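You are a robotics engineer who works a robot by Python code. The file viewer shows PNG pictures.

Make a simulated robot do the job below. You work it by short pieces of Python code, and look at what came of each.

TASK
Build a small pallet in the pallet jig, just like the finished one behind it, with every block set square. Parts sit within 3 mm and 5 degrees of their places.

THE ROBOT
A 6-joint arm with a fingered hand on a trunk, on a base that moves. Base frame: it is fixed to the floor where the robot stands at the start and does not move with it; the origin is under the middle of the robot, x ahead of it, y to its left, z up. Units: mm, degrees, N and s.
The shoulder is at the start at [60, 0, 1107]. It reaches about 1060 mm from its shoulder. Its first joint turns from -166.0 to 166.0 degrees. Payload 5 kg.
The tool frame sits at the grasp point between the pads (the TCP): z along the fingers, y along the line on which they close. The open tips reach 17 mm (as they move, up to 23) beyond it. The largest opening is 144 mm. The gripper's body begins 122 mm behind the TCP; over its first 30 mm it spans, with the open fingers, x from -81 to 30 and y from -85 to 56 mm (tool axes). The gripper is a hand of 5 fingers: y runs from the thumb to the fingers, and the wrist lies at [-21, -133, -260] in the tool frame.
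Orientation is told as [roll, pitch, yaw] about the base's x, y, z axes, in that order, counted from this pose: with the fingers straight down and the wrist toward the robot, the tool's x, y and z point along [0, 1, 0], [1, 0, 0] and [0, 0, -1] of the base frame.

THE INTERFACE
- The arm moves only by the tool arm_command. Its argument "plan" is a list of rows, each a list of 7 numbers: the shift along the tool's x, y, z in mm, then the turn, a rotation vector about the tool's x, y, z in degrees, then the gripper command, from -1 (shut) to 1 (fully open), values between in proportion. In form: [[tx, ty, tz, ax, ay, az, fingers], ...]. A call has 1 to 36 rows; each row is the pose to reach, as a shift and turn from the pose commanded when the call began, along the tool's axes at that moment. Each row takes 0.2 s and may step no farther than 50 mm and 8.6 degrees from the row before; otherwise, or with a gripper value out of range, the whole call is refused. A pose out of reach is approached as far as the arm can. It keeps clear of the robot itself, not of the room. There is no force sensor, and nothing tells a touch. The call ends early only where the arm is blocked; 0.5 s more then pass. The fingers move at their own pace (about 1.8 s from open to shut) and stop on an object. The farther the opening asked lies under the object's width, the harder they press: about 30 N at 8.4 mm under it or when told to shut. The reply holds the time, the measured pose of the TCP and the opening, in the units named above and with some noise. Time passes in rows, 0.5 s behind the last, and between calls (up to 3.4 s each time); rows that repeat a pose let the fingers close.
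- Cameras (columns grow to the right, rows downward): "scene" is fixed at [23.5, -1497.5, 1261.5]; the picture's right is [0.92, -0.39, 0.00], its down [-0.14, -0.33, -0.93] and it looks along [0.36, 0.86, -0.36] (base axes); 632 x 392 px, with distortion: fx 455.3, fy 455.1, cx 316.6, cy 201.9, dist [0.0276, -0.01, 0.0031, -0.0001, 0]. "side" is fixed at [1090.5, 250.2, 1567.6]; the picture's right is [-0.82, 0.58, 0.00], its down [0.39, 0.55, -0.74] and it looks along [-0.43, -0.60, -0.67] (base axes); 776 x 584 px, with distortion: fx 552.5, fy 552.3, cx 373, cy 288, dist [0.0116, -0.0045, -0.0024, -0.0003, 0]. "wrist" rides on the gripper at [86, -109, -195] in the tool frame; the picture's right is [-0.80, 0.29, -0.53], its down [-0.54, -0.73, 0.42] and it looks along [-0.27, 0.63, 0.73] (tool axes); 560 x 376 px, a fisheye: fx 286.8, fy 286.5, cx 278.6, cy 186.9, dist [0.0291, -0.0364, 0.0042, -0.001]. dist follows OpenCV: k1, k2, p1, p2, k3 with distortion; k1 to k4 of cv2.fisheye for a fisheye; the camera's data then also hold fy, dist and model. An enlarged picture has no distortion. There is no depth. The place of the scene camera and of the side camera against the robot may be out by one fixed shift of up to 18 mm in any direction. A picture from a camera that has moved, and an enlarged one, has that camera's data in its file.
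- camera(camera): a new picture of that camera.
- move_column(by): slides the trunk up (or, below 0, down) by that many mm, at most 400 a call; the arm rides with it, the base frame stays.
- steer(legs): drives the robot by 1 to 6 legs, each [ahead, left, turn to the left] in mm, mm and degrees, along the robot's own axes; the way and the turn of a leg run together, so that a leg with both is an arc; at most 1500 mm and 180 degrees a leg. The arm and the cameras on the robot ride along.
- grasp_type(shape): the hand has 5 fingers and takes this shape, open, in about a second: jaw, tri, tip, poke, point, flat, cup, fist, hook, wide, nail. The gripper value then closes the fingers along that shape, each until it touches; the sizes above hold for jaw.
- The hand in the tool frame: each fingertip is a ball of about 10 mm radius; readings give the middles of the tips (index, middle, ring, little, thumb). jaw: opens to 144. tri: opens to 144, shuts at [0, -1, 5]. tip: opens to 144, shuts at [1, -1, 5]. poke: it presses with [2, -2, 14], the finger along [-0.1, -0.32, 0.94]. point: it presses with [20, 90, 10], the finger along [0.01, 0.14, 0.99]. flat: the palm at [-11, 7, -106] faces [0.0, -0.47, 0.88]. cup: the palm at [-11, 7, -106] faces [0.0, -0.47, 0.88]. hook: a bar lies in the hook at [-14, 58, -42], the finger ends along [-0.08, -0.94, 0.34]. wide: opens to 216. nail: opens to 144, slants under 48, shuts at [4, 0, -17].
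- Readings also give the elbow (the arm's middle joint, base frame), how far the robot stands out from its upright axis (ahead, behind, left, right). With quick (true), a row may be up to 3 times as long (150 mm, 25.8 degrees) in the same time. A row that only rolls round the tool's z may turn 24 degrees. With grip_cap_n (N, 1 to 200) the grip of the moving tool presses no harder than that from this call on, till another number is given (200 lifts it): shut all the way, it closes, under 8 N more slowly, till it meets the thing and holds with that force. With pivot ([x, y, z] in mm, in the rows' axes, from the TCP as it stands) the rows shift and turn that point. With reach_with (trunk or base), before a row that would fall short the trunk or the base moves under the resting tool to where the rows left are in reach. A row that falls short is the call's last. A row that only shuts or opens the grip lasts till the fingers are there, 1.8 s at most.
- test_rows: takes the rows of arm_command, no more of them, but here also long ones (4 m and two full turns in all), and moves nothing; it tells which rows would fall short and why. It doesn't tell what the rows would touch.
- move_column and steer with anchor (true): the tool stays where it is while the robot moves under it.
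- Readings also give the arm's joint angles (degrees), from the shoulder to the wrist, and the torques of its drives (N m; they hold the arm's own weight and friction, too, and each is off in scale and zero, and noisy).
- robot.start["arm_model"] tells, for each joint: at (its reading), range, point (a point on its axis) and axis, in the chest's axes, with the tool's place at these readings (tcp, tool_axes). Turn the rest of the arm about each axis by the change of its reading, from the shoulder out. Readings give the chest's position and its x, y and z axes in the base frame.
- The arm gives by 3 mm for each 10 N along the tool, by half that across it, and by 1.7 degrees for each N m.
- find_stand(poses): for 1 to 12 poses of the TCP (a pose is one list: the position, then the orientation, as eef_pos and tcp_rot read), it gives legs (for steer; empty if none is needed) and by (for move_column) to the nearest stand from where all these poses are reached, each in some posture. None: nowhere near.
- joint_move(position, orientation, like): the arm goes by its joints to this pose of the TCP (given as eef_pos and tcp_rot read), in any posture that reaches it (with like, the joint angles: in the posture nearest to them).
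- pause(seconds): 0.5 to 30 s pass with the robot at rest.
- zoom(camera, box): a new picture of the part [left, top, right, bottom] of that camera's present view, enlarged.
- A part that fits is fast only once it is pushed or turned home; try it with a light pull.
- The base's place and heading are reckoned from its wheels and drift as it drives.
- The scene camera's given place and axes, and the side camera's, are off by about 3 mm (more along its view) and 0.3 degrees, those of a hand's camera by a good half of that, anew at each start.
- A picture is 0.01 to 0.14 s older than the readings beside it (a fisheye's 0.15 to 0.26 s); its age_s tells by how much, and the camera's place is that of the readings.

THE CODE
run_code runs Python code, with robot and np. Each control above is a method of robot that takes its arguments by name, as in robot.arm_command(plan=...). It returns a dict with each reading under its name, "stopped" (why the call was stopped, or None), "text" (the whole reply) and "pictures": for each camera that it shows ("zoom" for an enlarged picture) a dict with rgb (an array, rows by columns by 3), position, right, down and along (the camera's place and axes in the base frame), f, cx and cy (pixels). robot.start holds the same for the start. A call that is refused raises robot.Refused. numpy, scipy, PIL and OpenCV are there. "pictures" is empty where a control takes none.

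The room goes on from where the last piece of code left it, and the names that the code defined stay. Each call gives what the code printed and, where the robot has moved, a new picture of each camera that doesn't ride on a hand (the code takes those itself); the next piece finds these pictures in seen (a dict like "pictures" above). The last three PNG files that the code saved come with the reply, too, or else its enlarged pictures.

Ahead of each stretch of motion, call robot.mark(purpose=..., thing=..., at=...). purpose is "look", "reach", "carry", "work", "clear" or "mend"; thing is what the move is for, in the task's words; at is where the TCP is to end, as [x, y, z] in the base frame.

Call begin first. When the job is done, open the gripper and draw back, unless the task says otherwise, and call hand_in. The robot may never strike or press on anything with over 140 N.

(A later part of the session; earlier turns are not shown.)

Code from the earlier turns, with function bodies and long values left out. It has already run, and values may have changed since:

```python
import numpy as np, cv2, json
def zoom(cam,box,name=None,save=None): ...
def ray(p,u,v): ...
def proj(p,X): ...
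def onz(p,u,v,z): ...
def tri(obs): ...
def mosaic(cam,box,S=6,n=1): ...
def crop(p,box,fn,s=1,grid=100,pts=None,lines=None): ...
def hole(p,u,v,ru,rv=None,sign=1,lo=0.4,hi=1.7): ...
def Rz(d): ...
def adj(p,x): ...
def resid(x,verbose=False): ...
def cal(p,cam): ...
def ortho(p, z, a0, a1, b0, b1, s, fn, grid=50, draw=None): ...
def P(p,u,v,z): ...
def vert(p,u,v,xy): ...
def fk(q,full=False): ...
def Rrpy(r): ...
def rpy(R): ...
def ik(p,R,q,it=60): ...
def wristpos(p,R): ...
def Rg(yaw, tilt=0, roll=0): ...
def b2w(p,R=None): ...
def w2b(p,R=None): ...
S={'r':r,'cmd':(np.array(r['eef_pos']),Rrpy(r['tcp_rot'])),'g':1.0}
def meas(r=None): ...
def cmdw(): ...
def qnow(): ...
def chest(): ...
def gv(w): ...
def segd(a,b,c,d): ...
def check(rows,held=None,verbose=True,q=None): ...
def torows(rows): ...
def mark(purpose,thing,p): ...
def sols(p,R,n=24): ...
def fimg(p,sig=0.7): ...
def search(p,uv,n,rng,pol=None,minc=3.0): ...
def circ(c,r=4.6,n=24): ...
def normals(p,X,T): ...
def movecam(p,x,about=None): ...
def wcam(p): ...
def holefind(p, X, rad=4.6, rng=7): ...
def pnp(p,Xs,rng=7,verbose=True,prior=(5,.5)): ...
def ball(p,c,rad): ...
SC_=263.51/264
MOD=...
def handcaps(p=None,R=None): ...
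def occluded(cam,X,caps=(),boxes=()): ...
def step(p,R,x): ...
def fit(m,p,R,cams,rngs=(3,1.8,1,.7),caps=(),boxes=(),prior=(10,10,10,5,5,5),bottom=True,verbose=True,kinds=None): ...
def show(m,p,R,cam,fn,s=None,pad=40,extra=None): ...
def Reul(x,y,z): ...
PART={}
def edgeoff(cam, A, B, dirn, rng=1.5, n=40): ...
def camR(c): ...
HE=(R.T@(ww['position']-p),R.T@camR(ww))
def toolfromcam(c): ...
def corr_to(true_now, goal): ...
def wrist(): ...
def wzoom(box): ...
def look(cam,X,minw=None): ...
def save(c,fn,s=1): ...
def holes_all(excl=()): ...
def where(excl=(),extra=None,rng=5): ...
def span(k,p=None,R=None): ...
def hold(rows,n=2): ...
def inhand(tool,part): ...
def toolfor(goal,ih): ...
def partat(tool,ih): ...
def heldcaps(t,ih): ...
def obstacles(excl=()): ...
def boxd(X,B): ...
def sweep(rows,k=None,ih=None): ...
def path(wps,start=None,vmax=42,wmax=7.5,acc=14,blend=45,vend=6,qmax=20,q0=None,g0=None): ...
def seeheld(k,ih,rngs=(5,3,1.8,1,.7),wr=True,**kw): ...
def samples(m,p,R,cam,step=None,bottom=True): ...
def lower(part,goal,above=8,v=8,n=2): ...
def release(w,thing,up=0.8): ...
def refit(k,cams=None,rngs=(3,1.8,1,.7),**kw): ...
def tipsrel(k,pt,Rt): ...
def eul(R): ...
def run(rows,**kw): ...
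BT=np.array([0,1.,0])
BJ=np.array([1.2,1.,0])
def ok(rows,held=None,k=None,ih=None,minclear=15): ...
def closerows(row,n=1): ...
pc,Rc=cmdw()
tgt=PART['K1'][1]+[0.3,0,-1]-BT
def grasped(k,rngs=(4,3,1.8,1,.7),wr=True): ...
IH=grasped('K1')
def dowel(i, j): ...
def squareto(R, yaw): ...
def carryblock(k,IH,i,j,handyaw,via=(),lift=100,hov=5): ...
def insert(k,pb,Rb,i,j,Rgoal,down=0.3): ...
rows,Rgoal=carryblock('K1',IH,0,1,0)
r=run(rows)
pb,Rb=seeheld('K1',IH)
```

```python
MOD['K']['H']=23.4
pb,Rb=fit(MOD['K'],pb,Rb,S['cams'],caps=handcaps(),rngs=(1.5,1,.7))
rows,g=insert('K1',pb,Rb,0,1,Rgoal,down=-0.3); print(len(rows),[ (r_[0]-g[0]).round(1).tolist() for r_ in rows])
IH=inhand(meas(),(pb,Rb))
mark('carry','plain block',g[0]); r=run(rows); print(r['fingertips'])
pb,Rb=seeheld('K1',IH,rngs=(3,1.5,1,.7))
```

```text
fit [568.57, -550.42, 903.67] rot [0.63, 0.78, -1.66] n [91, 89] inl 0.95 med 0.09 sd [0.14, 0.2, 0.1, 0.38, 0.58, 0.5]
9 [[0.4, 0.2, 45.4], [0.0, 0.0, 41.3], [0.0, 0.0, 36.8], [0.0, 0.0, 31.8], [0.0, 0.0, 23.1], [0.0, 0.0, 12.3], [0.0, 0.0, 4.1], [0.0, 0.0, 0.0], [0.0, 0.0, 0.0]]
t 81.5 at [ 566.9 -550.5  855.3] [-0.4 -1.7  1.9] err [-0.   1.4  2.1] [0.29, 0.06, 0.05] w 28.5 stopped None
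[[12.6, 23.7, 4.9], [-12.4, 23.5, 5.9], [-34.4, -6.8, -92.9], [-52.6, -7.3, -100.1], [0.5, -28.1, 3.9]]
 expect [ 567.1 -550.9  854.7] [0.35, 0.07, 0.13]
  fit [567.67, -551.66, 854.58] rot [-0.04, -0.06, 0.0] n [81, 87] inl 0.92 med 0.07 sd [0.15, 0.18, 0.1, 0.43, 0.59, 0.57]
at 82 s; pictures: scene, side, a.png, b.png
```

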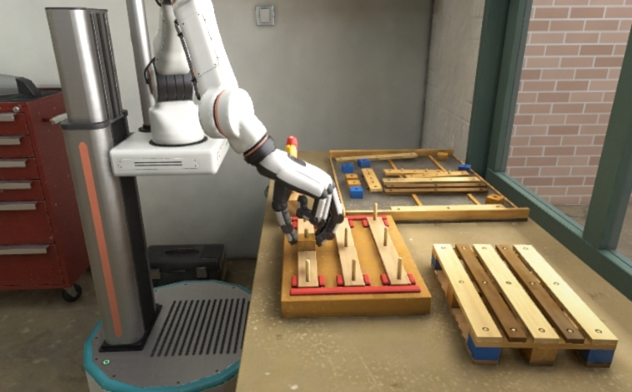

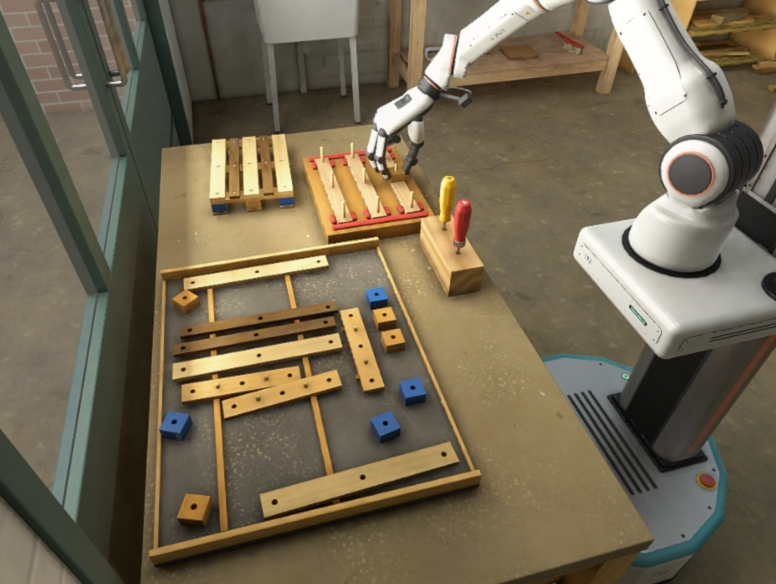

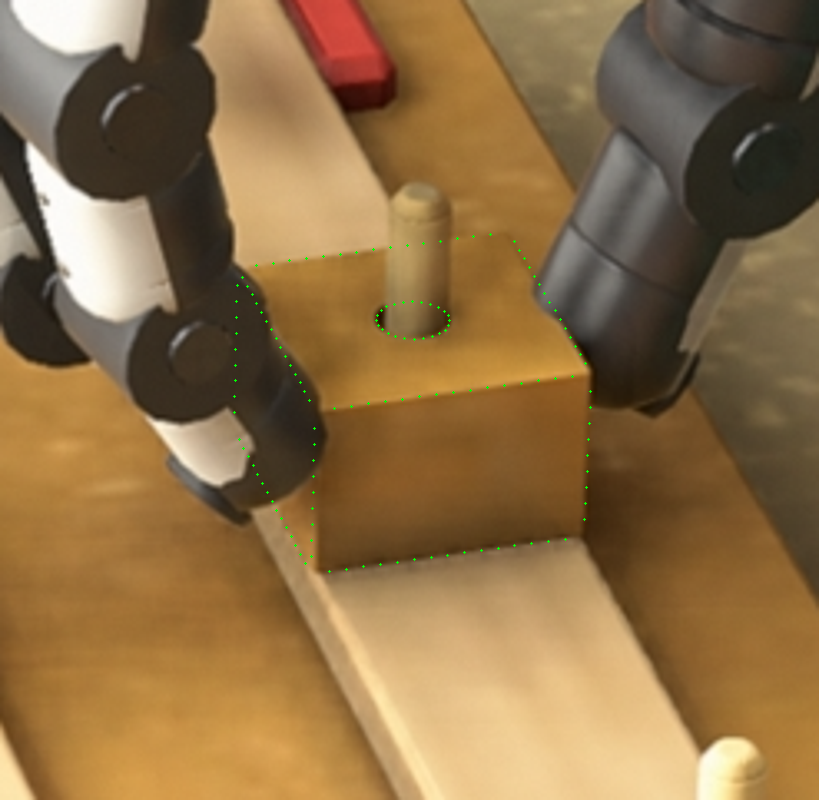

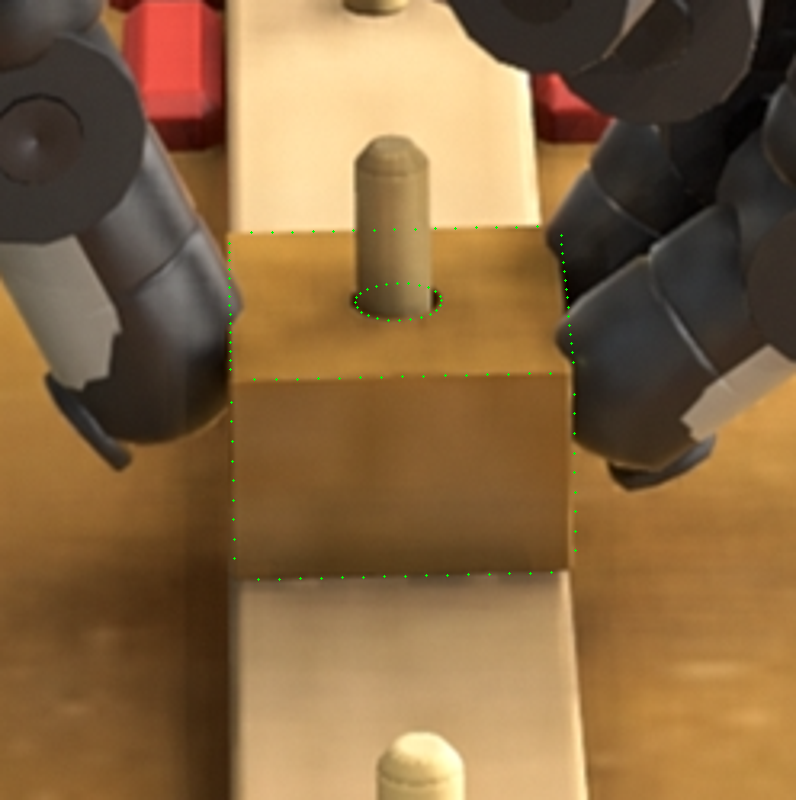

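```python
def letgo(k,pb,Rb,thing,w=46):
    pc,Rc=cmdw(); mark('clear',thing,pc); run([(pc,Rc,gv(w))]); PART[k]=(PART[k][0],pb,Rb)
def reachblock(k,yaw,tilt=1.5,w=46,via=(),dz=-1.5,off=(0,0),lift=62,above=80):
    pc,Rc=cmdw(); R=Rg(yaw,tilt); tgt=PART[k][1]+[0,0,dz]+Rz(yaw)@np.array([1.0+off[0],off[1],0])-BT
    wp=[dict(p=pc+[0,0,lift],v=26,r=30)]+list(via)+[dict(p=tgt+[0,0,above],R=R,w=w,r=42),dict(p=tgt,v=16)]
    rows=path(wp,vmax=46,vend=4); ok(rows); return rows
letgo('K1',pb,Rb,'plain block')
rows=reachblock('B2',90,via=[dict(p=(730,-340,925),R=Rg(35,1.5),r=110)])
```

```text
t 83.2 at [ 567.2 -550.5  855.3] [-0.4 -1.7  2. ] err [0.2 1.3 2.1] [0.29, 0.06, 0.15] w 45.9 stopped None
rows 24 qmin [   4.6   28.1   89.1   25.7   55.3 -146.2] qmax [  67.7   40.6  103.2   37.7   71.3 -116.9] 
  qend [   4.6   38.9  100.7   31.2   65.  -146.2] min|q5| 55.3 ikerr 0.0 maxdq 4.8 reach 601.0 clear 96 (12, 7)
sweep 5|K1 20|K1 30|BB1d 35|BB1d 48|BB2d 37|BB2d 34|BB2d 42|BB2d 72|BB2d 80|wallR 92|B1 84|B1 80|B1 77|B1 74|K2 71|K3 68|B2 62|B2 51|B2 38|B2 24|B2 12|B2 5|B2 5|B2
at 83 s; pictures: scene, side
```

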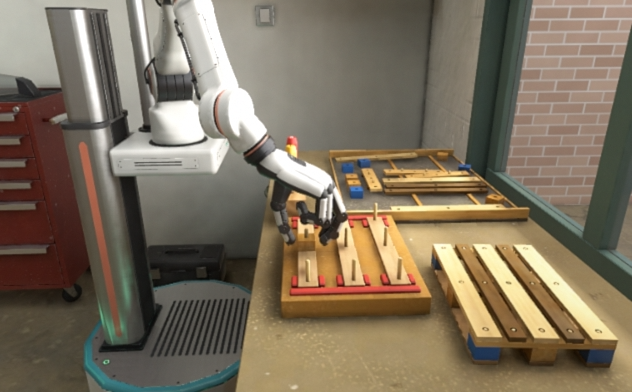

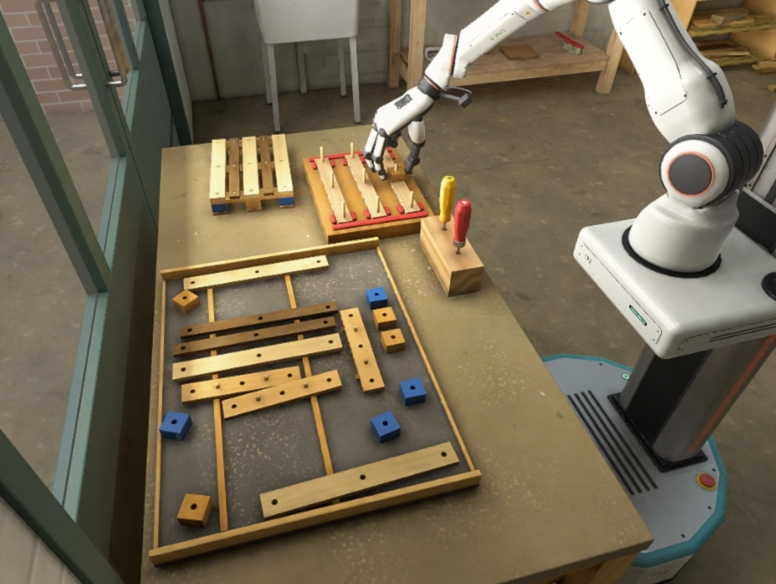

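```python
mark('reach','blue block',rows[-1][0]); r=run(rows+closerows(rows[-1],2),grip_cap_n=14); print(r['fingertips'])
def wtool(box=(215,175,345,325)):
    # wrist zoom with its pose expressed in the tool frame
    z=robot.zoom(camera='wrist',box=list(box))['pictures']['zoom']; z=dict(z); z.update(position=HE[0].copy(),right=HE[1][:,0],down=HE[1][:,1],along=HE[1][:,2]); return z
def inhandfit(k,ih,rngs=(4,3,1.8,1,.7),fn='c.png'):
    z=wtool(); m=MOD[PART[k][0]]; print(' in hand',end='')
    p,R=fit(m,ih[0],ih[1],[z],caps=handcaps(np.zeros(3),np.eye(3)),rngs=rngs,prior=(4,4,1.5,3,3,6)); show(m,p,R,z,fn,pad=90); return p,R
def grasped(k):
    pc,Rc=cmdw(); t,p,R=PART[k]; ih=inhand((pc+BT,Rc),(p,R)); ih=(np.array([ih[0][0],-1.5,ih[0][2]]),ih[1])
    ih=inhandfit(k,ih); T=np.array(S['r']['fingertips']); print(' tips in part frame',((T-ih[0])@ih[1])[[0,1,4]].round(1).tolist())
    return ih
IH=grasped('B2')
rows,Rgoal=carryblock('B2',IH,0,2,0,via=[dict(p=(725,-360,928),R=Rg(35,1.5),r=110)])
```

```text
t 90.3 at [721.4  80.  817.9] [ 0.  -1.5 89.9] err [0.3 2.3 2.5] [0.0, 0.0, -0.1] w 31.4 stopped None
[[12.1, 25.1, 5.4], [-11.0, 26.3, 5.0], [-35.6, -9.0, -91.0], [-51.4, -9.6, -99.1], [-0.4, -27.2, 4.3]]
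 in hand  fit [-1.71, 0.25, 0.97] rot [178.37, -0.0, 179.55] n [85] inl 0.99 med 0.06 sd [0.79, 1.15, 2.03, 1.33, 0.88, 0.67]
 tips in part frame [[-13.6, 25.1, -3.7], [9.5, 26.1, -3.3], [-1.5, -27.3, -4.1]]
hover [ 565.3 -681.9  903. ] [ 0.  -1.6 -0.6]
rows 27 qmin [   4.9   26.6   51.5   20.2   66.2 -145.7] qmax [  71.9   58.3  102.9   30.2   75.5 -108.8] 
  qend [  71.9   58.3   51.7   21.1   74.1 -109.1] min|q5| 66.2 ikerr 0.0 maxdq 5.9 reach 723.0 clear 105 (8, 7)
sweep 21|floor|11.6|floor 40|B3|31.7|C3 60|B3|52.9|B3 83|B3|75.1|C3 89|K3|83.8|K3 86|K3|76.6|K3 87|K3|77.8|K3 89|K2|79.0|K2 90|K2|80.2|B1 91|B1|81.4|B1 93|B1|84.6|B1 93|wallR|82.2|wallR 86|wallR|75.9|wallR 69|BB3d|52.4|BB3d 47|BB3d|33.7|BB3d 40|BB3d|32.4|BB2d 55|BB3d|42.6|BB2d 52|BB2d|34.5|BB2d 39|BB2d|28.8|BB2d 39|BB2d|32.6|BB2d 61|BB2d|49.2|BB1d 45|BB1d|28.6|BB1d 40|BB1d|26.1|BB1d 31|BB1d|15.1|BB1d 24|BB1d|5.6|BB1d 24|BB1d|5.6|BB1d 24|BB1d|5.6|BB1d
at 90 s; pictures: scene, side, c.png
```

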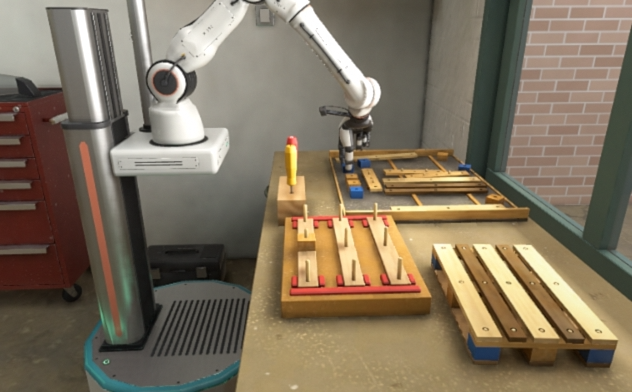

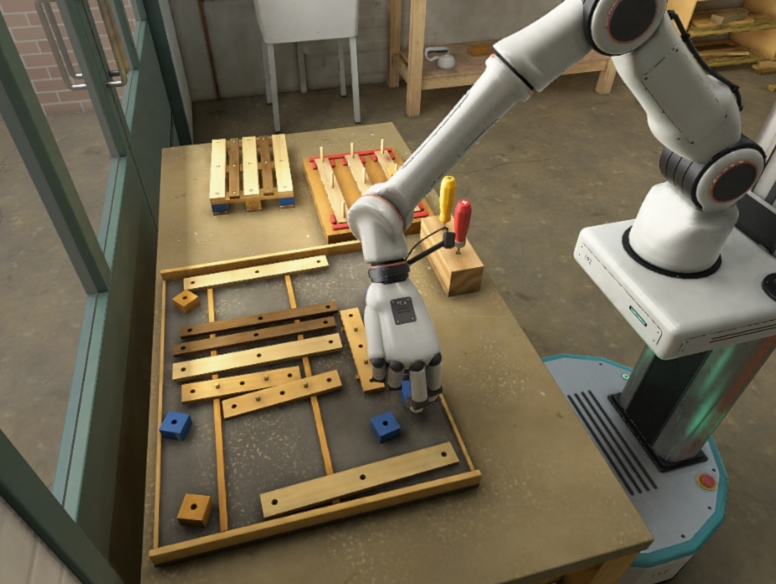

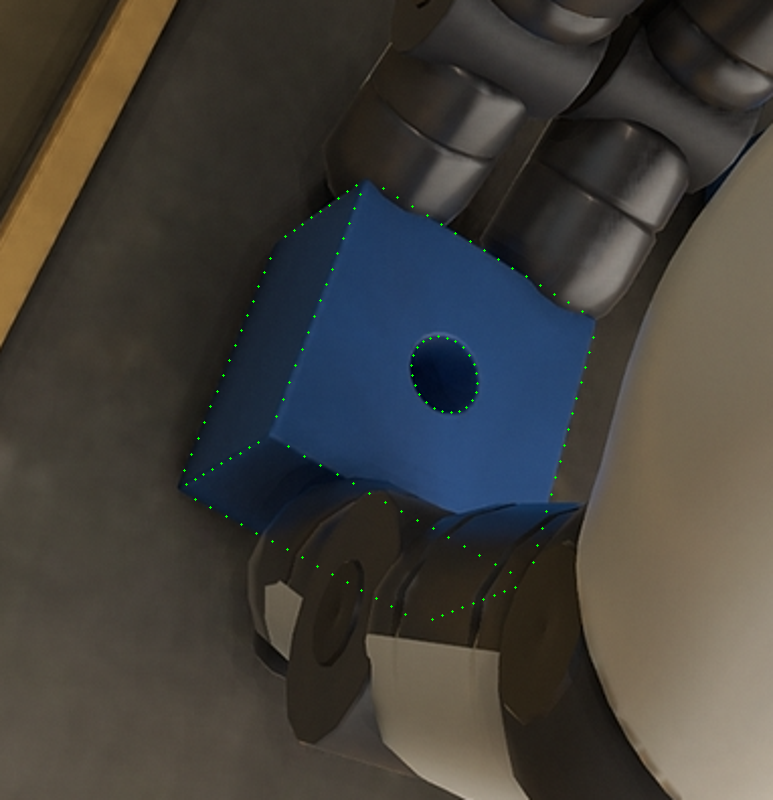

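```python
mark('carry','blue block',rows[-1][0]); r=run(rows); print(r['fingertips'])
pb,Rb=seeheld('B2',IH); print('dowel',dowel(0,2)); ih2=inhandfit('B2',IH); print(inhand(meas(),(pb,Rb))[0])
```

```text
t 96.6 at [ 566.1 -679.8  903.2] [ 0.  -1.4 -0.7] err [0.8 2.1 0.2] [-0.01, 0.23, -0.15] w 31.5 stopped None
[[12.1, 25.1, 5.4], [-11.0, 26.3, 5.0], [-36.2, -6.1, -92.8], [-51.6, -7.7, -100.4], [-0.4, -27.2, 4.3]]
 expect [ 566.4 -681.5  902.2] [-0.23, -0.01, -90.25]
  fit [567.06, -681.95, 903.6] rot [-0.41, 0.16, -90.37] n [96, 94] inl 0.97 med 0.09 sd [0.14, 0.23, 0.1, 0.48, 0.6, 0.46]
dowel [ 566.7 -682.6  831. ]
 in hand  fit [-1.76, 0.19, 0.68] rot [177.9, -0.25, -179.95] n [88] inl 0.99 med 0.05 sd [0.61, 0.86, 1.55, 1.12, 0.68, 0.5]
[-2.1  1.  -0.4]
at 97 s; pictures: scene, side, a.png, b.png, c.png
```

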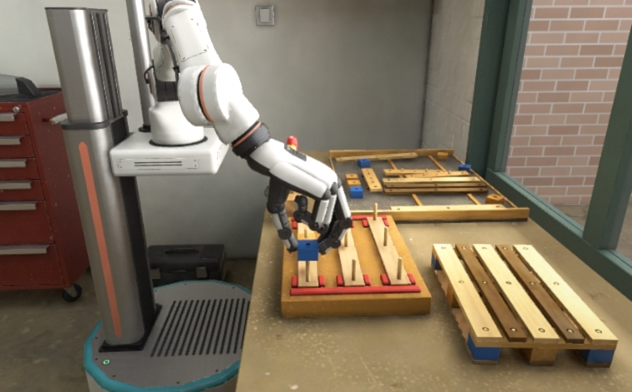

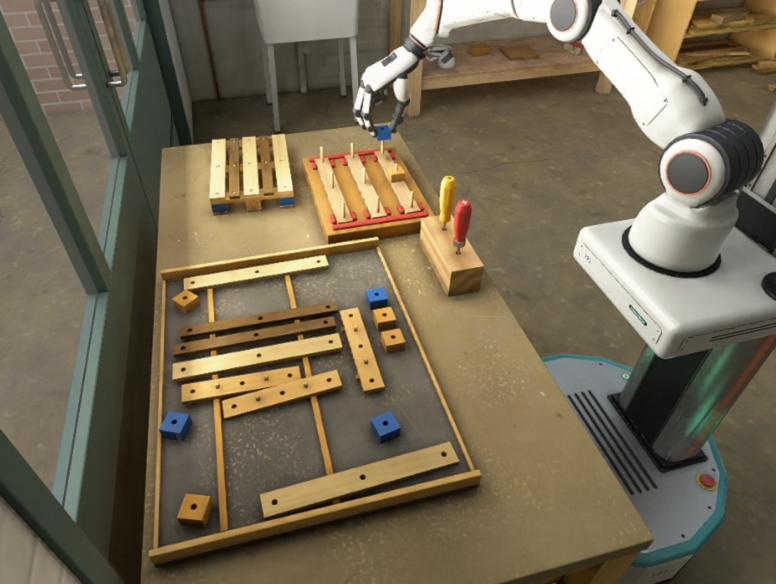

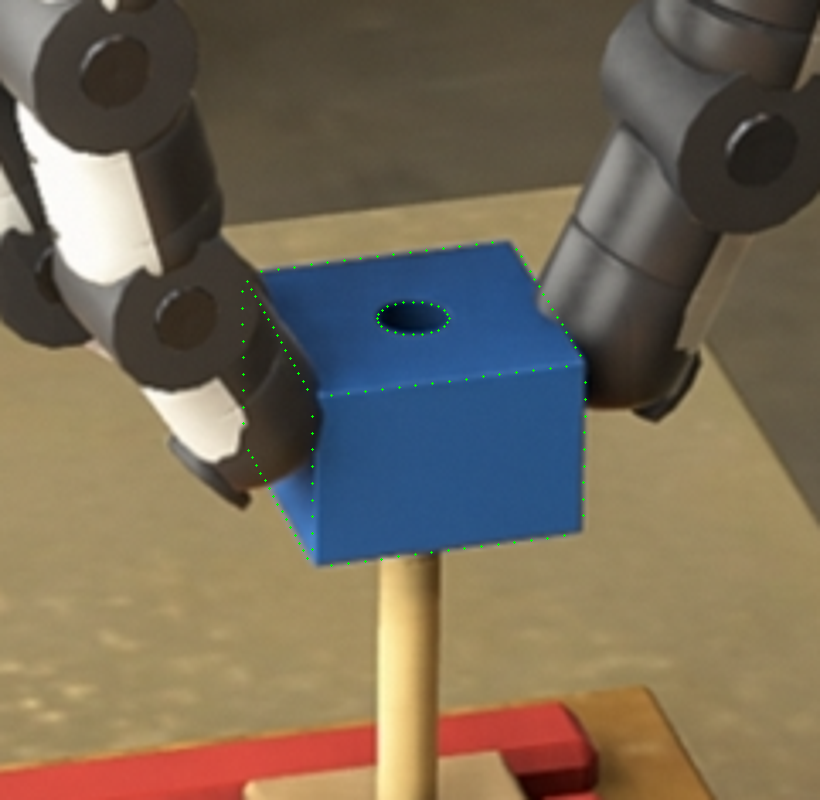

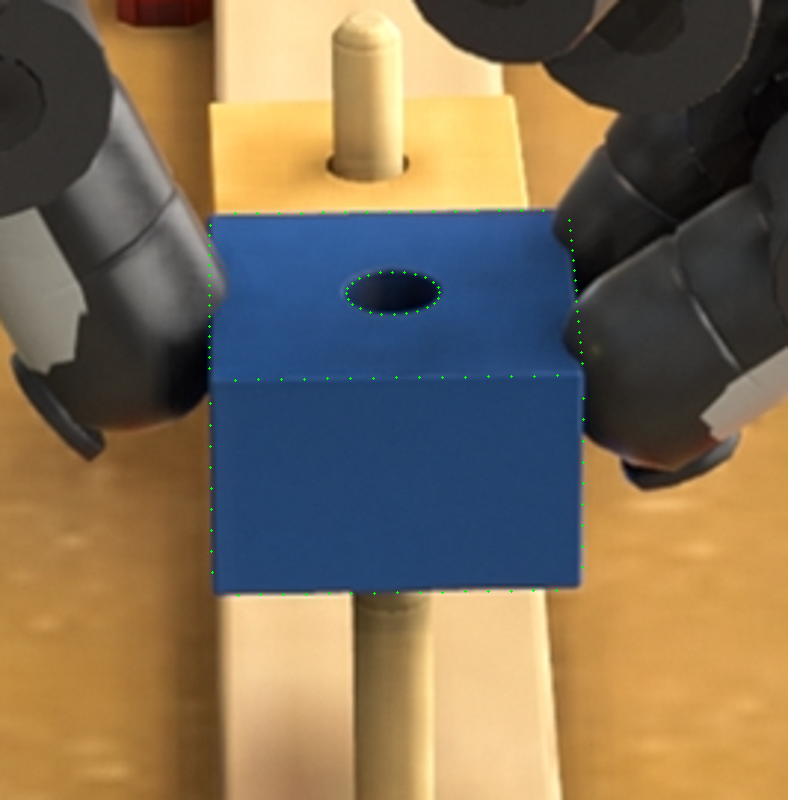

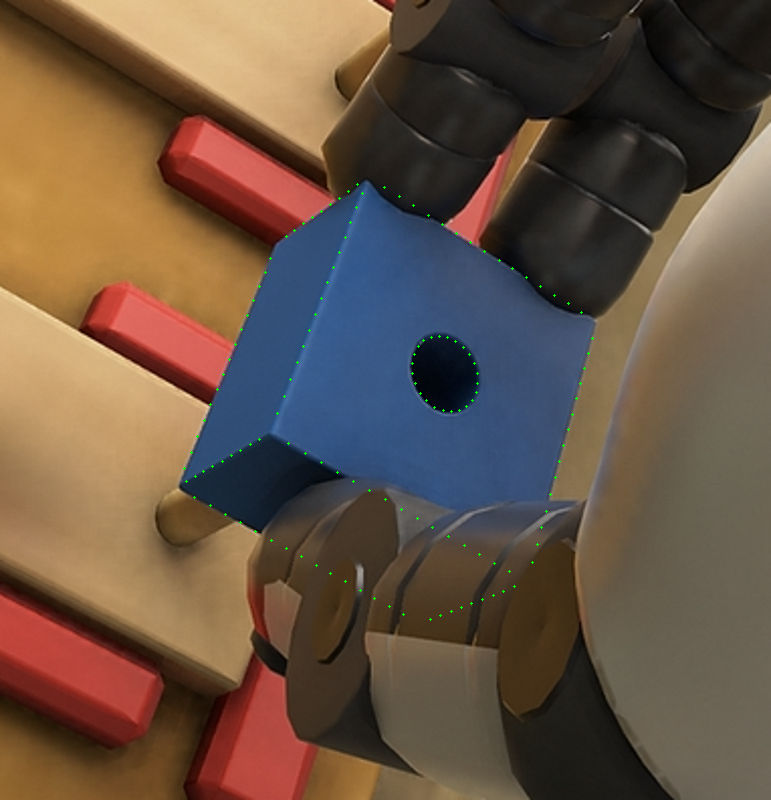

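```python
def seat(k,pb,Rb,i,j,Rgoal,thing):
    rows,g=insert(k,pb,Rb,i,j,Rgoal,down=-0.7); ih=inhand(meas(),(pb,Rb))
    mark('carry',thing,g[0]); r=run(rows)
    p,R=seeheld(k,ih,rngs=(3,1.5,1,.7)); d=dowel(i,j); e=eul(R); y=(e[2]+45)%90-45
    print(' seat: off',(p-d-[0,0,23.5]).round(2).tolist(),'yaw',round(y,2))
    assert abs(p[2]-854.5)<1.5 and abs(y)<2 and np.linalg.norm((p-d)[:2])<1.8,'not seated'
    return p,R
pb,Rb=seat('B2',pb,Rb,0,2,Rgoal,'blue block')
letgo('B2',pb,Rb,'blue block')
rows=reachblock('B3',101.3,via=[dict(p=(735,-340,925),R=Rg(38,1.5),r=110)],dz=-3,w=45,off=(-1,0))
mark('reach','blue block',rows[-1][0]); r=run(rows+closerows(rows[-1],2),grip_cap_n=14); print(r['fingertips'])
IH=grasped('B3')
rows,Rgoal=carryblock('B3',IH,0,0,0,via=[dict(p=(735,-290,928),R=Rg(28,1.5),r=110)])
```

```text
t 98.4 at [ 565.9 -681.5  854.2] [ 0.2 -1.8 -0.2] err [0.9 1.1 0.6] [0.35, 0.24, 0.09] w 30.3 stopped None
 expect [ 566.9 -683.6  854.6] [-0.01, 0.36, -89.86]
  fit [568.21, -682.4, 854.57] rot [-0.1, -0.17, -88.9] n [85, 100] inl 0.88 med 0.09 sd [0.15, 0.19, 0.11, 0.42, 0.56, 0.51]
 seat: off [1.46, 0.22, 0.07] yaw 1.1
t 99.9 at [ 565.8 -680.8  854.1] [ 0.1 -1.9 -0.2] err [0.8 1.8 0.5] [0.25, 0.14, 0.08] w 45.8 stopped None
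rows 28 qmin [  -1.6   33.1   53.2   17.9   70.5 -144.9] qmax [  71.9   60.4   93.7   25.8   81.5 -110.3] 
  qend [  -1.6   50.3   79.7   21.2   76.5 -144.9] min|q5| 70.5 ikerr 0.0 maxdq 6.3 reach 719.0 clear 107 (12, 7)
sweep 2|B2 19|B2 32|BB1d 41|BB1d 44|BB2d 31|BB2d 42|BB2d 56|BB2d 39|BB3d 37|BB3d 56|BB2d 77|BB3d 82|wallR 90|B1 85|B1 80|B1 76|C3d 76|C3d 72|C3d 68|C3d 66|B3 61|B3 49|B3 36|B3 22|B3 10|B3 4|B3 4|B3
t 107.8 at [786.2 135.9 813.6] [ -0.1  -1.5 101.4] err [ 1.5  2.9 -0.2] [0.02, -0.1, 0.1] w 30.9 stopped None
[[11.9, 25.9, 5.7], [-12.0, 26.3, 4.5], [-35.2, -8.8, -88.9], [-51.8, -8.3, -98.0], [-0.4, -27.7, 4.0]]
 in hand  fit [-0.92, 0.27, -2.51] rot [178.34, 0.43, 178.53] n [91] inl 1.00 med 0.04 sd [0.66, 0.97, 1.67, 1.15, 0.77, 0.64]
 tips in part frame [[-12.2, 26.2, -7.4], [11.7, 25.9, -6.4], [-1.3, -27.8, -7.3]]
hover [ 566.6 -419.2  899.5] [ 0.5 -1.6 -1.6]
rows 23 qmin [  -1.5   19.3   80.3   17.4   45.6 -144.7] qmax [  61.8   48.7  115.    48.    82.5 -115.5] 
  qend [  61.8   21.3  115.    48.    45.6 -118.4] min|q5| 45.6 ikerr 0.0 maxdq 4.5 reach 636.0 clear 56 (16, 6)
sweep 19|floor|13.5|floor 41|W3|38.8|floor 65|W3|64.9|W3 86|C3|83.9|C3 92|C3|85.8|C3 85|C3d|81.3|C3d 88|C3d|79.3|C3d 87|C3d|81.9|K3 89|C3d|82.3|C3d 91|B1|84.5|K2 93|B1|85.9|B1 95|B1|87.6|B1 103|B1|94.1|wallR 89|wallR|80.7|wallR 85|wallR|79.1|wallR 67|BB2d|53.2|BB2d 45|BB2d|38.7|BB2d 37|BB1d|29.3|BB1d 36|BB1d|26.5|BB1d 29|BB1d|15.3|BB1d 21|BB1d|5.7|BB1d 21|BB1d|5.7|BB1d 21|BB1d|5.7|BB1d
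at 108 s; pictures: scene, side, a.png, b.png, c.png
```

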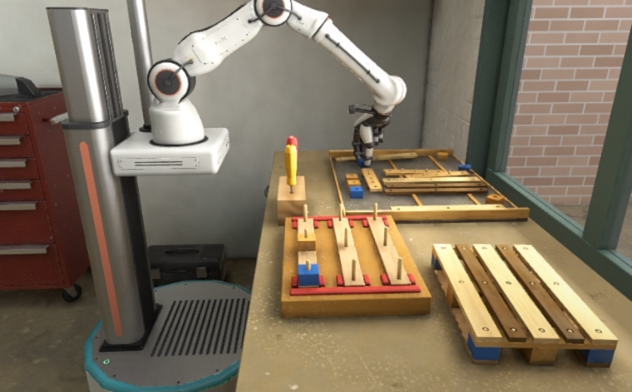

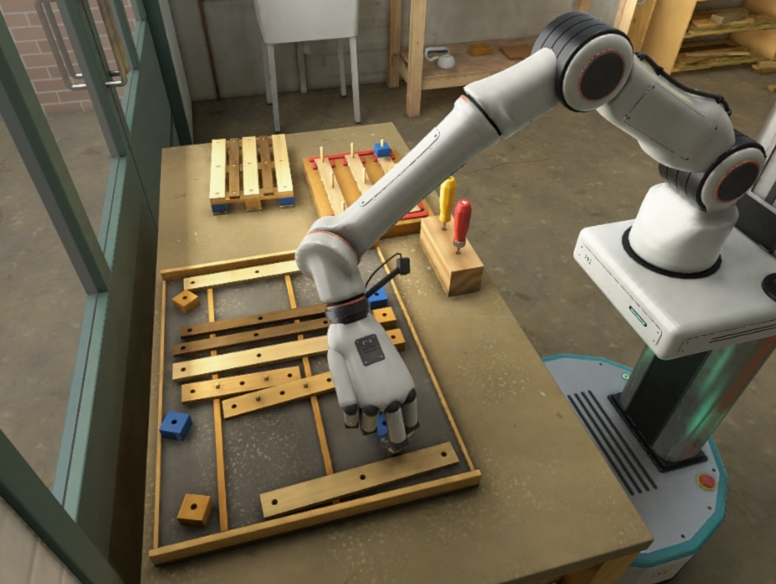

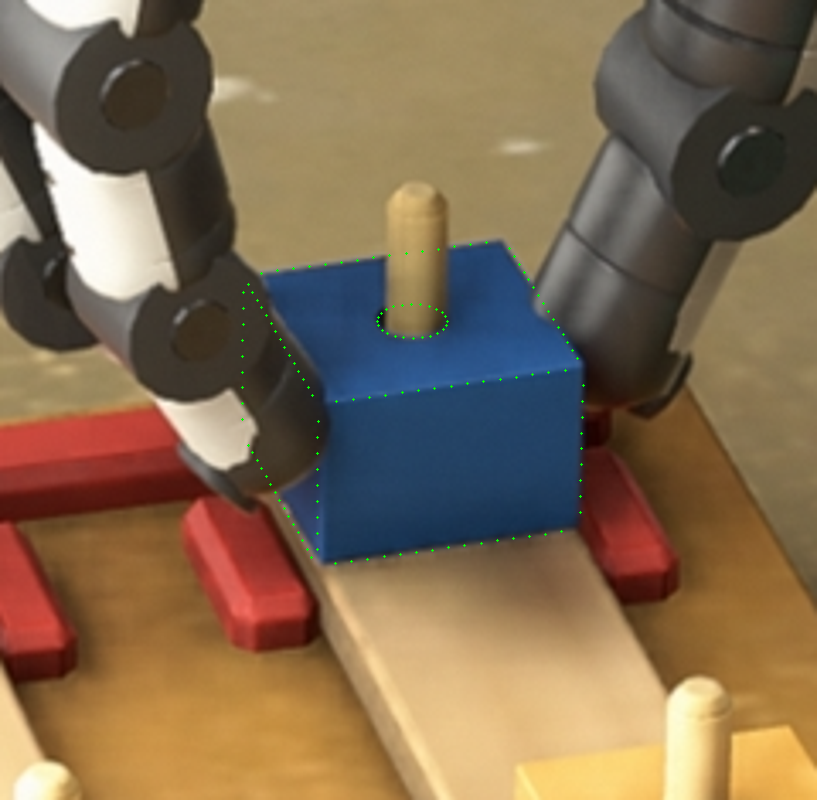

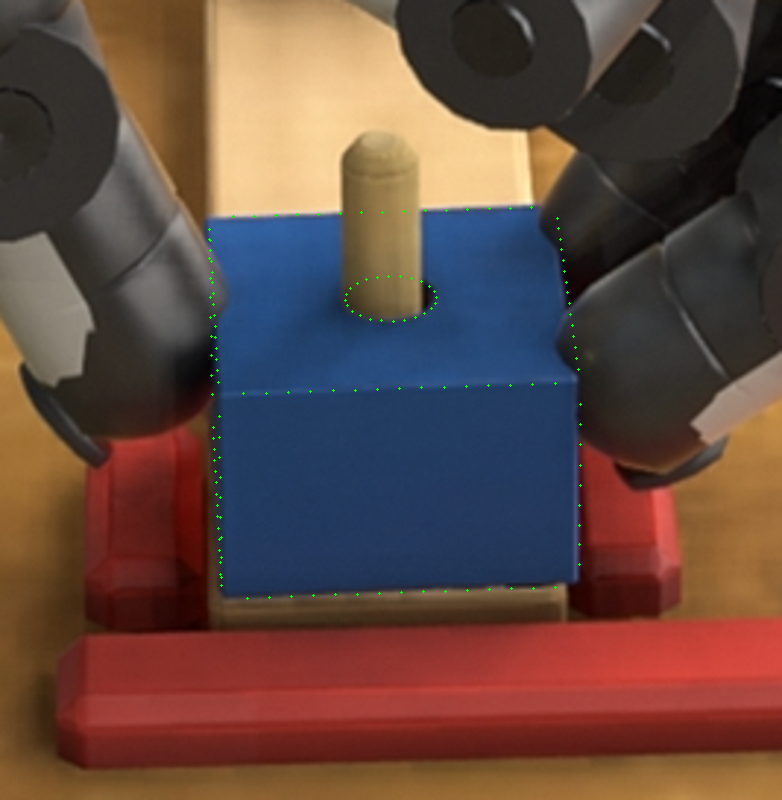

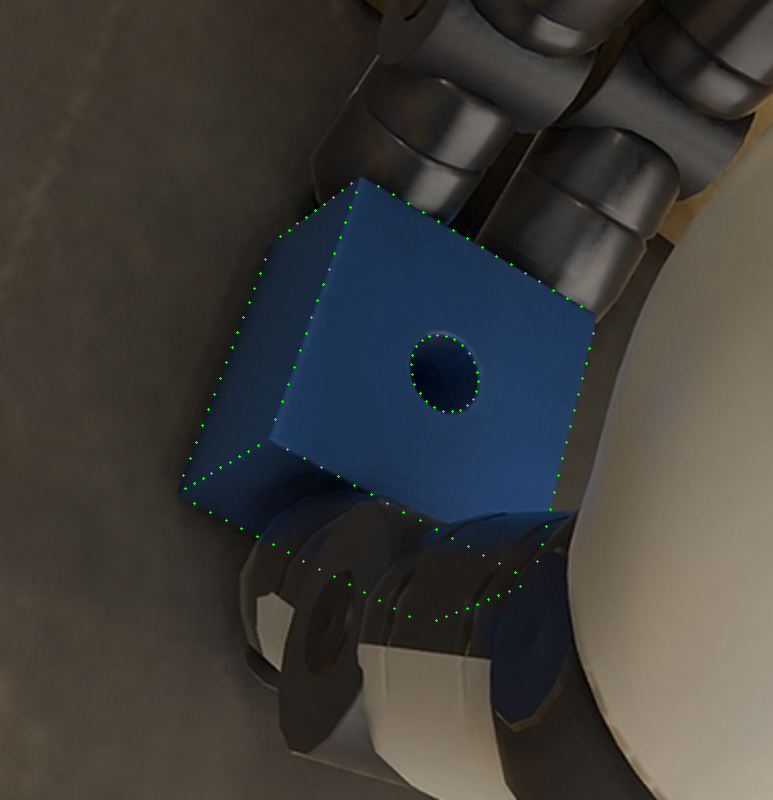

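```python
mark('carry','blue block',rows[-1][0]); r=run(rows); print(r['fingertips'])
pb,Rb=seeheld('B3',IH); cams=S['cams']
refit('BB1'); print('dowel',dowel(0,0)); ih2=inhandfit('B3',IH); print(inhand(meas(),(pb,Rb))[0])
check(insert('B3',pb,Rb,0,0,Rgoal)[0]);
```

```text
t 113.3 at [ 566.1 -417.2  899.6] [ 0.4 -1.6 -1.6] err [-0.5  2.   0.1] [-0.07, 0.05, -0.03] w 30.9 stopped None
[[11.9, 25.9, 5.7], [-12.0, 26.3, 4.5], [-36.3, -7.0, -93.9], [-52.3, -8.0, -99.8], [-0.4, -27.7, 4.0]]
 expect [ 566.2 -418.1  902.1] [-0.05, -0.07, -90.13]
  fit [568.12, -419.17, 903.88] rot [-0.11, 0.13, -90.07] n [94, 103] inl 0.96 med 0.08 sd [0.14, 0.17, 0.09, 0.33, 0.55, 0.55]
BB1  fit [567.87, -550.94, 830.98] rot [-0.28, 0.05, 89.85] n [196, 201] inl 0.91 med 0.12 sd [0.14, 0.24, 0.13, 0.06, 0.33, 0.04]
dowel [ 568.2 -419.2  831. ]
 in hand  fit [-1.13, 0.46, -2.68] rot [177.81, 0.33, 178.6] n [96] inl 1.00 med 0.05 sd [0.57, 0.85, 1.48, 1.09, 0.66, 0.61]
[-1.9  2.2 -4.2]
rows 9 qmin [  61.4   21.3  115.3   48.8   41.9 -126.1] qmax [  61.4   26.4  115.8   56.2   44.9 -118.6] 
  qend [  61.4   26.4  115.8   56.2   41.9 -126.1] min|q5| 41.9 ikerr 0.0 maxdq 1.8 reach 477.0 clear 42 (7, 6)
at 113 s; pictures: scene, side, a.png, b.png, c.png
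```

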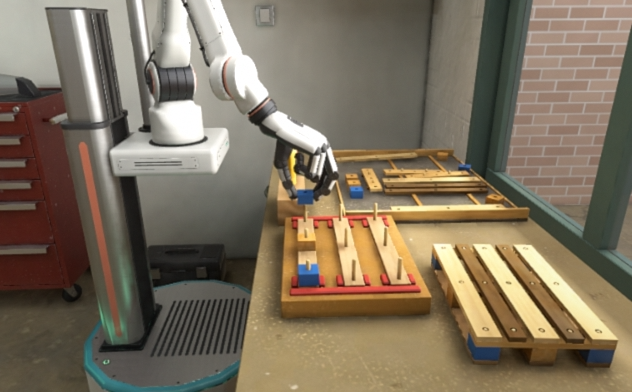

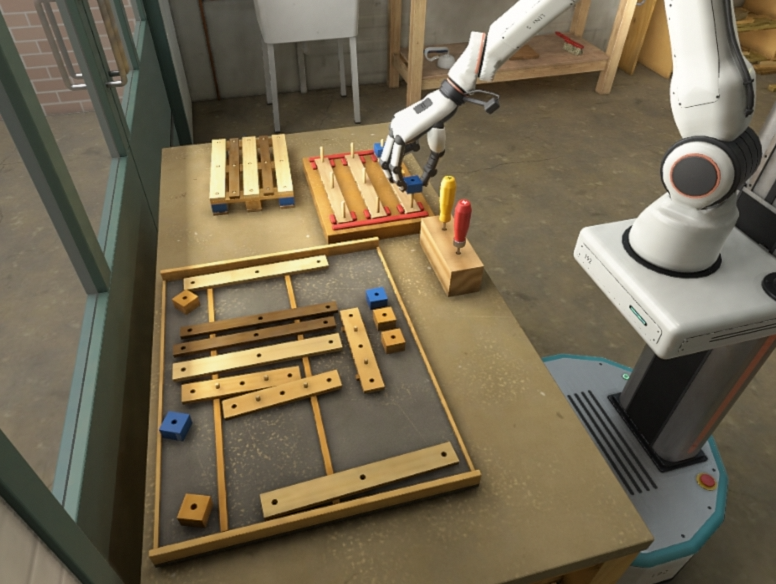

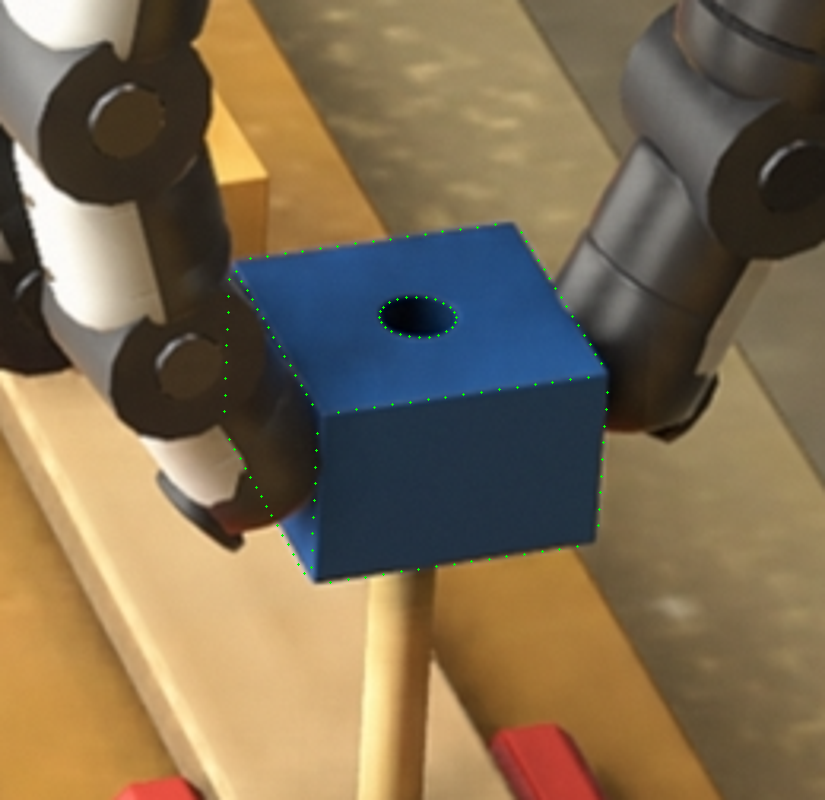

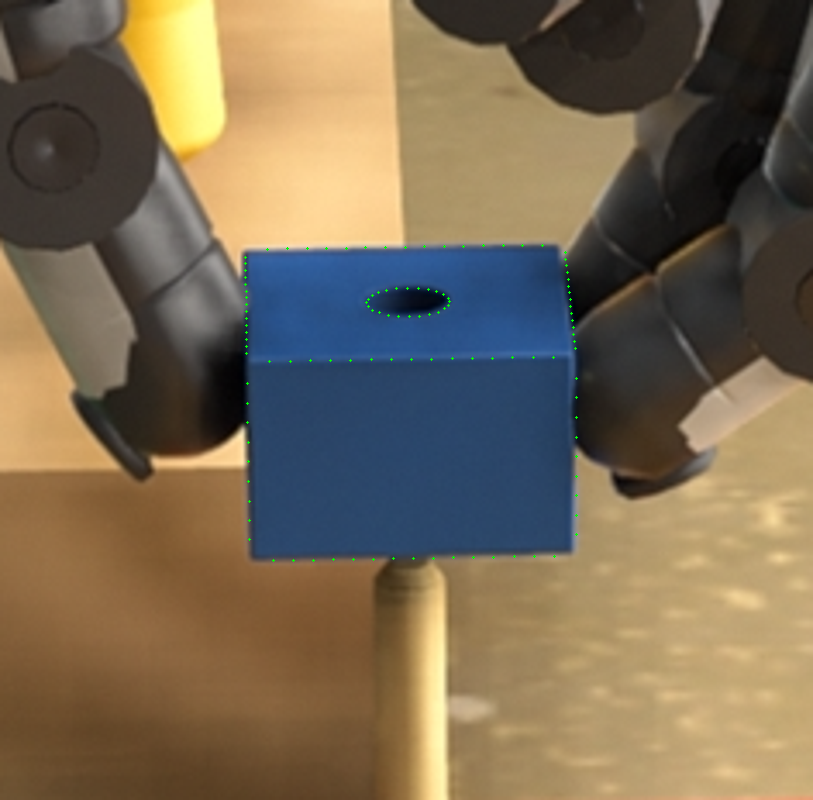

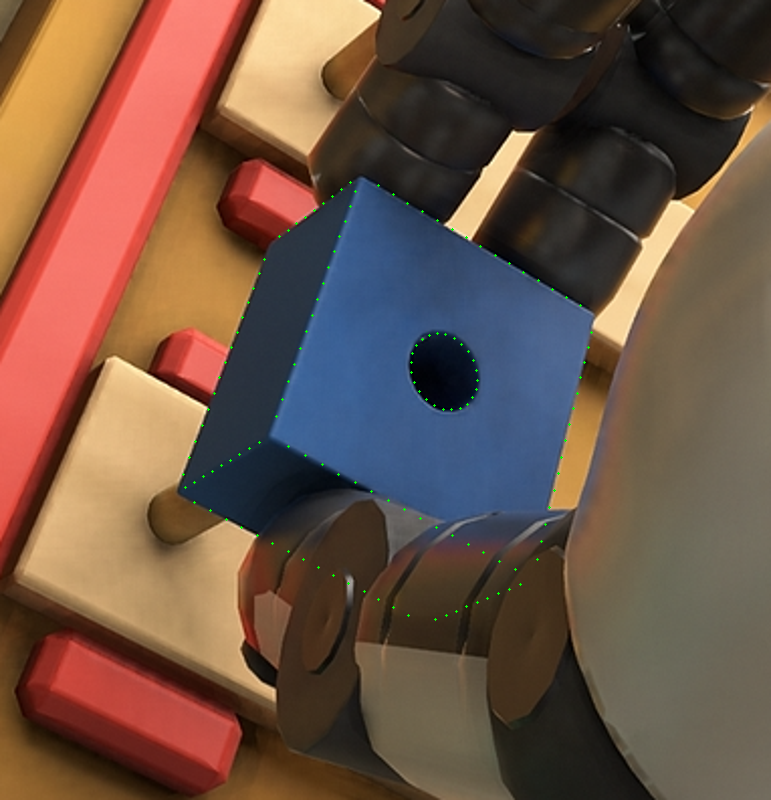

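```python
pb,Rb=seat('B3',pb,Rb,0,0,Rgoal,'blue block')
letgo('B3',pb,Rb,'blue block')
pc,Rc=cmdw(); tgt=np.array([720.8,-39.2-2,836])
rows=hold(path([dict(p=pc+[0,0,65],v=26,r=30),dict(p=(715,-320,925),R=Rg(35,1.5),r=90),dict(p=tgt+[0,0,60],R=Rg(90,1.5),w=41.5,r=40),dict(p=tgt,v=16)],vmax=46)); ok(rows)
mark('reach','plain block',tgt); r=run(rows); print(r['fingertips'])
pt,Rt,wf,x=where(); tipsrel('K3',pt,Rt); save(wf,'c.png',2)
```

```text
t 115.2 at [ 567.2 -417.5  852. ] [ 0.4 -1.6 -1.6] err [0.6 1.7 2.1] [0.06, 0.16, -0.0] w 31.3 stopped None
 expect [ 569.3 -419.5  856.3] [-0.11, 0.13, -90.07]
  fit [568.2, -419.08, 854.56] rot [-0.15, 0.23, -89.68] n [92, 105] inl 0.91 med 0.07 sd [0.14, 0.17, 0.1, 0.34, 0.49, 0.47]
 seat: off [-0.01, 0.1, 0.06] yaw 0.32
t 116.7 at [ 567.6 -416.6  849.3] [ 0.4 -1.6 -1.6] err [ 1.   2.6 -0.6] [0.06, 0.16, -0.0] w 45.4 stopped None
rows 21 qmin [  16.5   20.2   96.3   17.7   42.7 -152.8] qmax [  61.3   39.1  115.7   54.1   80.1 -116.9] 
  qend [  16.5   39.1   96.3   20.4   75.7 -152.8] min|q5| 42.7 ikerr 0.0 maxdq 4.5 reach 570.0 clear 46 (0, 6)
sweep 4|B3 21|BB1d 30|BB1d 32|BB2d 49|BB2d 58|BB2d 73|BB2d 80|wallR 84|wallR 86|B1 80|B1 76|K2 72|K2 68|K3 59|K3 46|K2 32|K2 17|K2 8|K2 8|K2 8|K2
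t 121.7 at [722.3 -38.6 838. ] [ 0.2 -1.6 90. ] err [1.5 2.6 2. ] [0.1, 0.2, 0.01] w 41.8 stopped None
[[12.0, 31.4, 6.8], [-12.0, 30.3, 5.4], [-35.7, -10.1, -78.4], [-50.9, -11.8, -88.3], [-0.2, -32.5, 3.8]]
pnp 4 [3.49, -0.74, -0.01, -0.0, 0.06, 0.22] res px [0.06, 0.06, 0.11, 0.1]
 true tcp [723.1 -38.4 837.3] [0.19, -1.61, 90.23] | vs cam-reading [ 2.8 -0.4 -0.1] vs reading [ 0.8  0.2 -0.7] vs cmd [2.3 2.8 1.3]
 tips in part frame [[-9.9, 35.4, 14.4], [14.1, 34.3, 15.7], [2.6, -28.5, 15.9]]
at 122 s; pictures: scene, side, a.png, b.png, c.png
```

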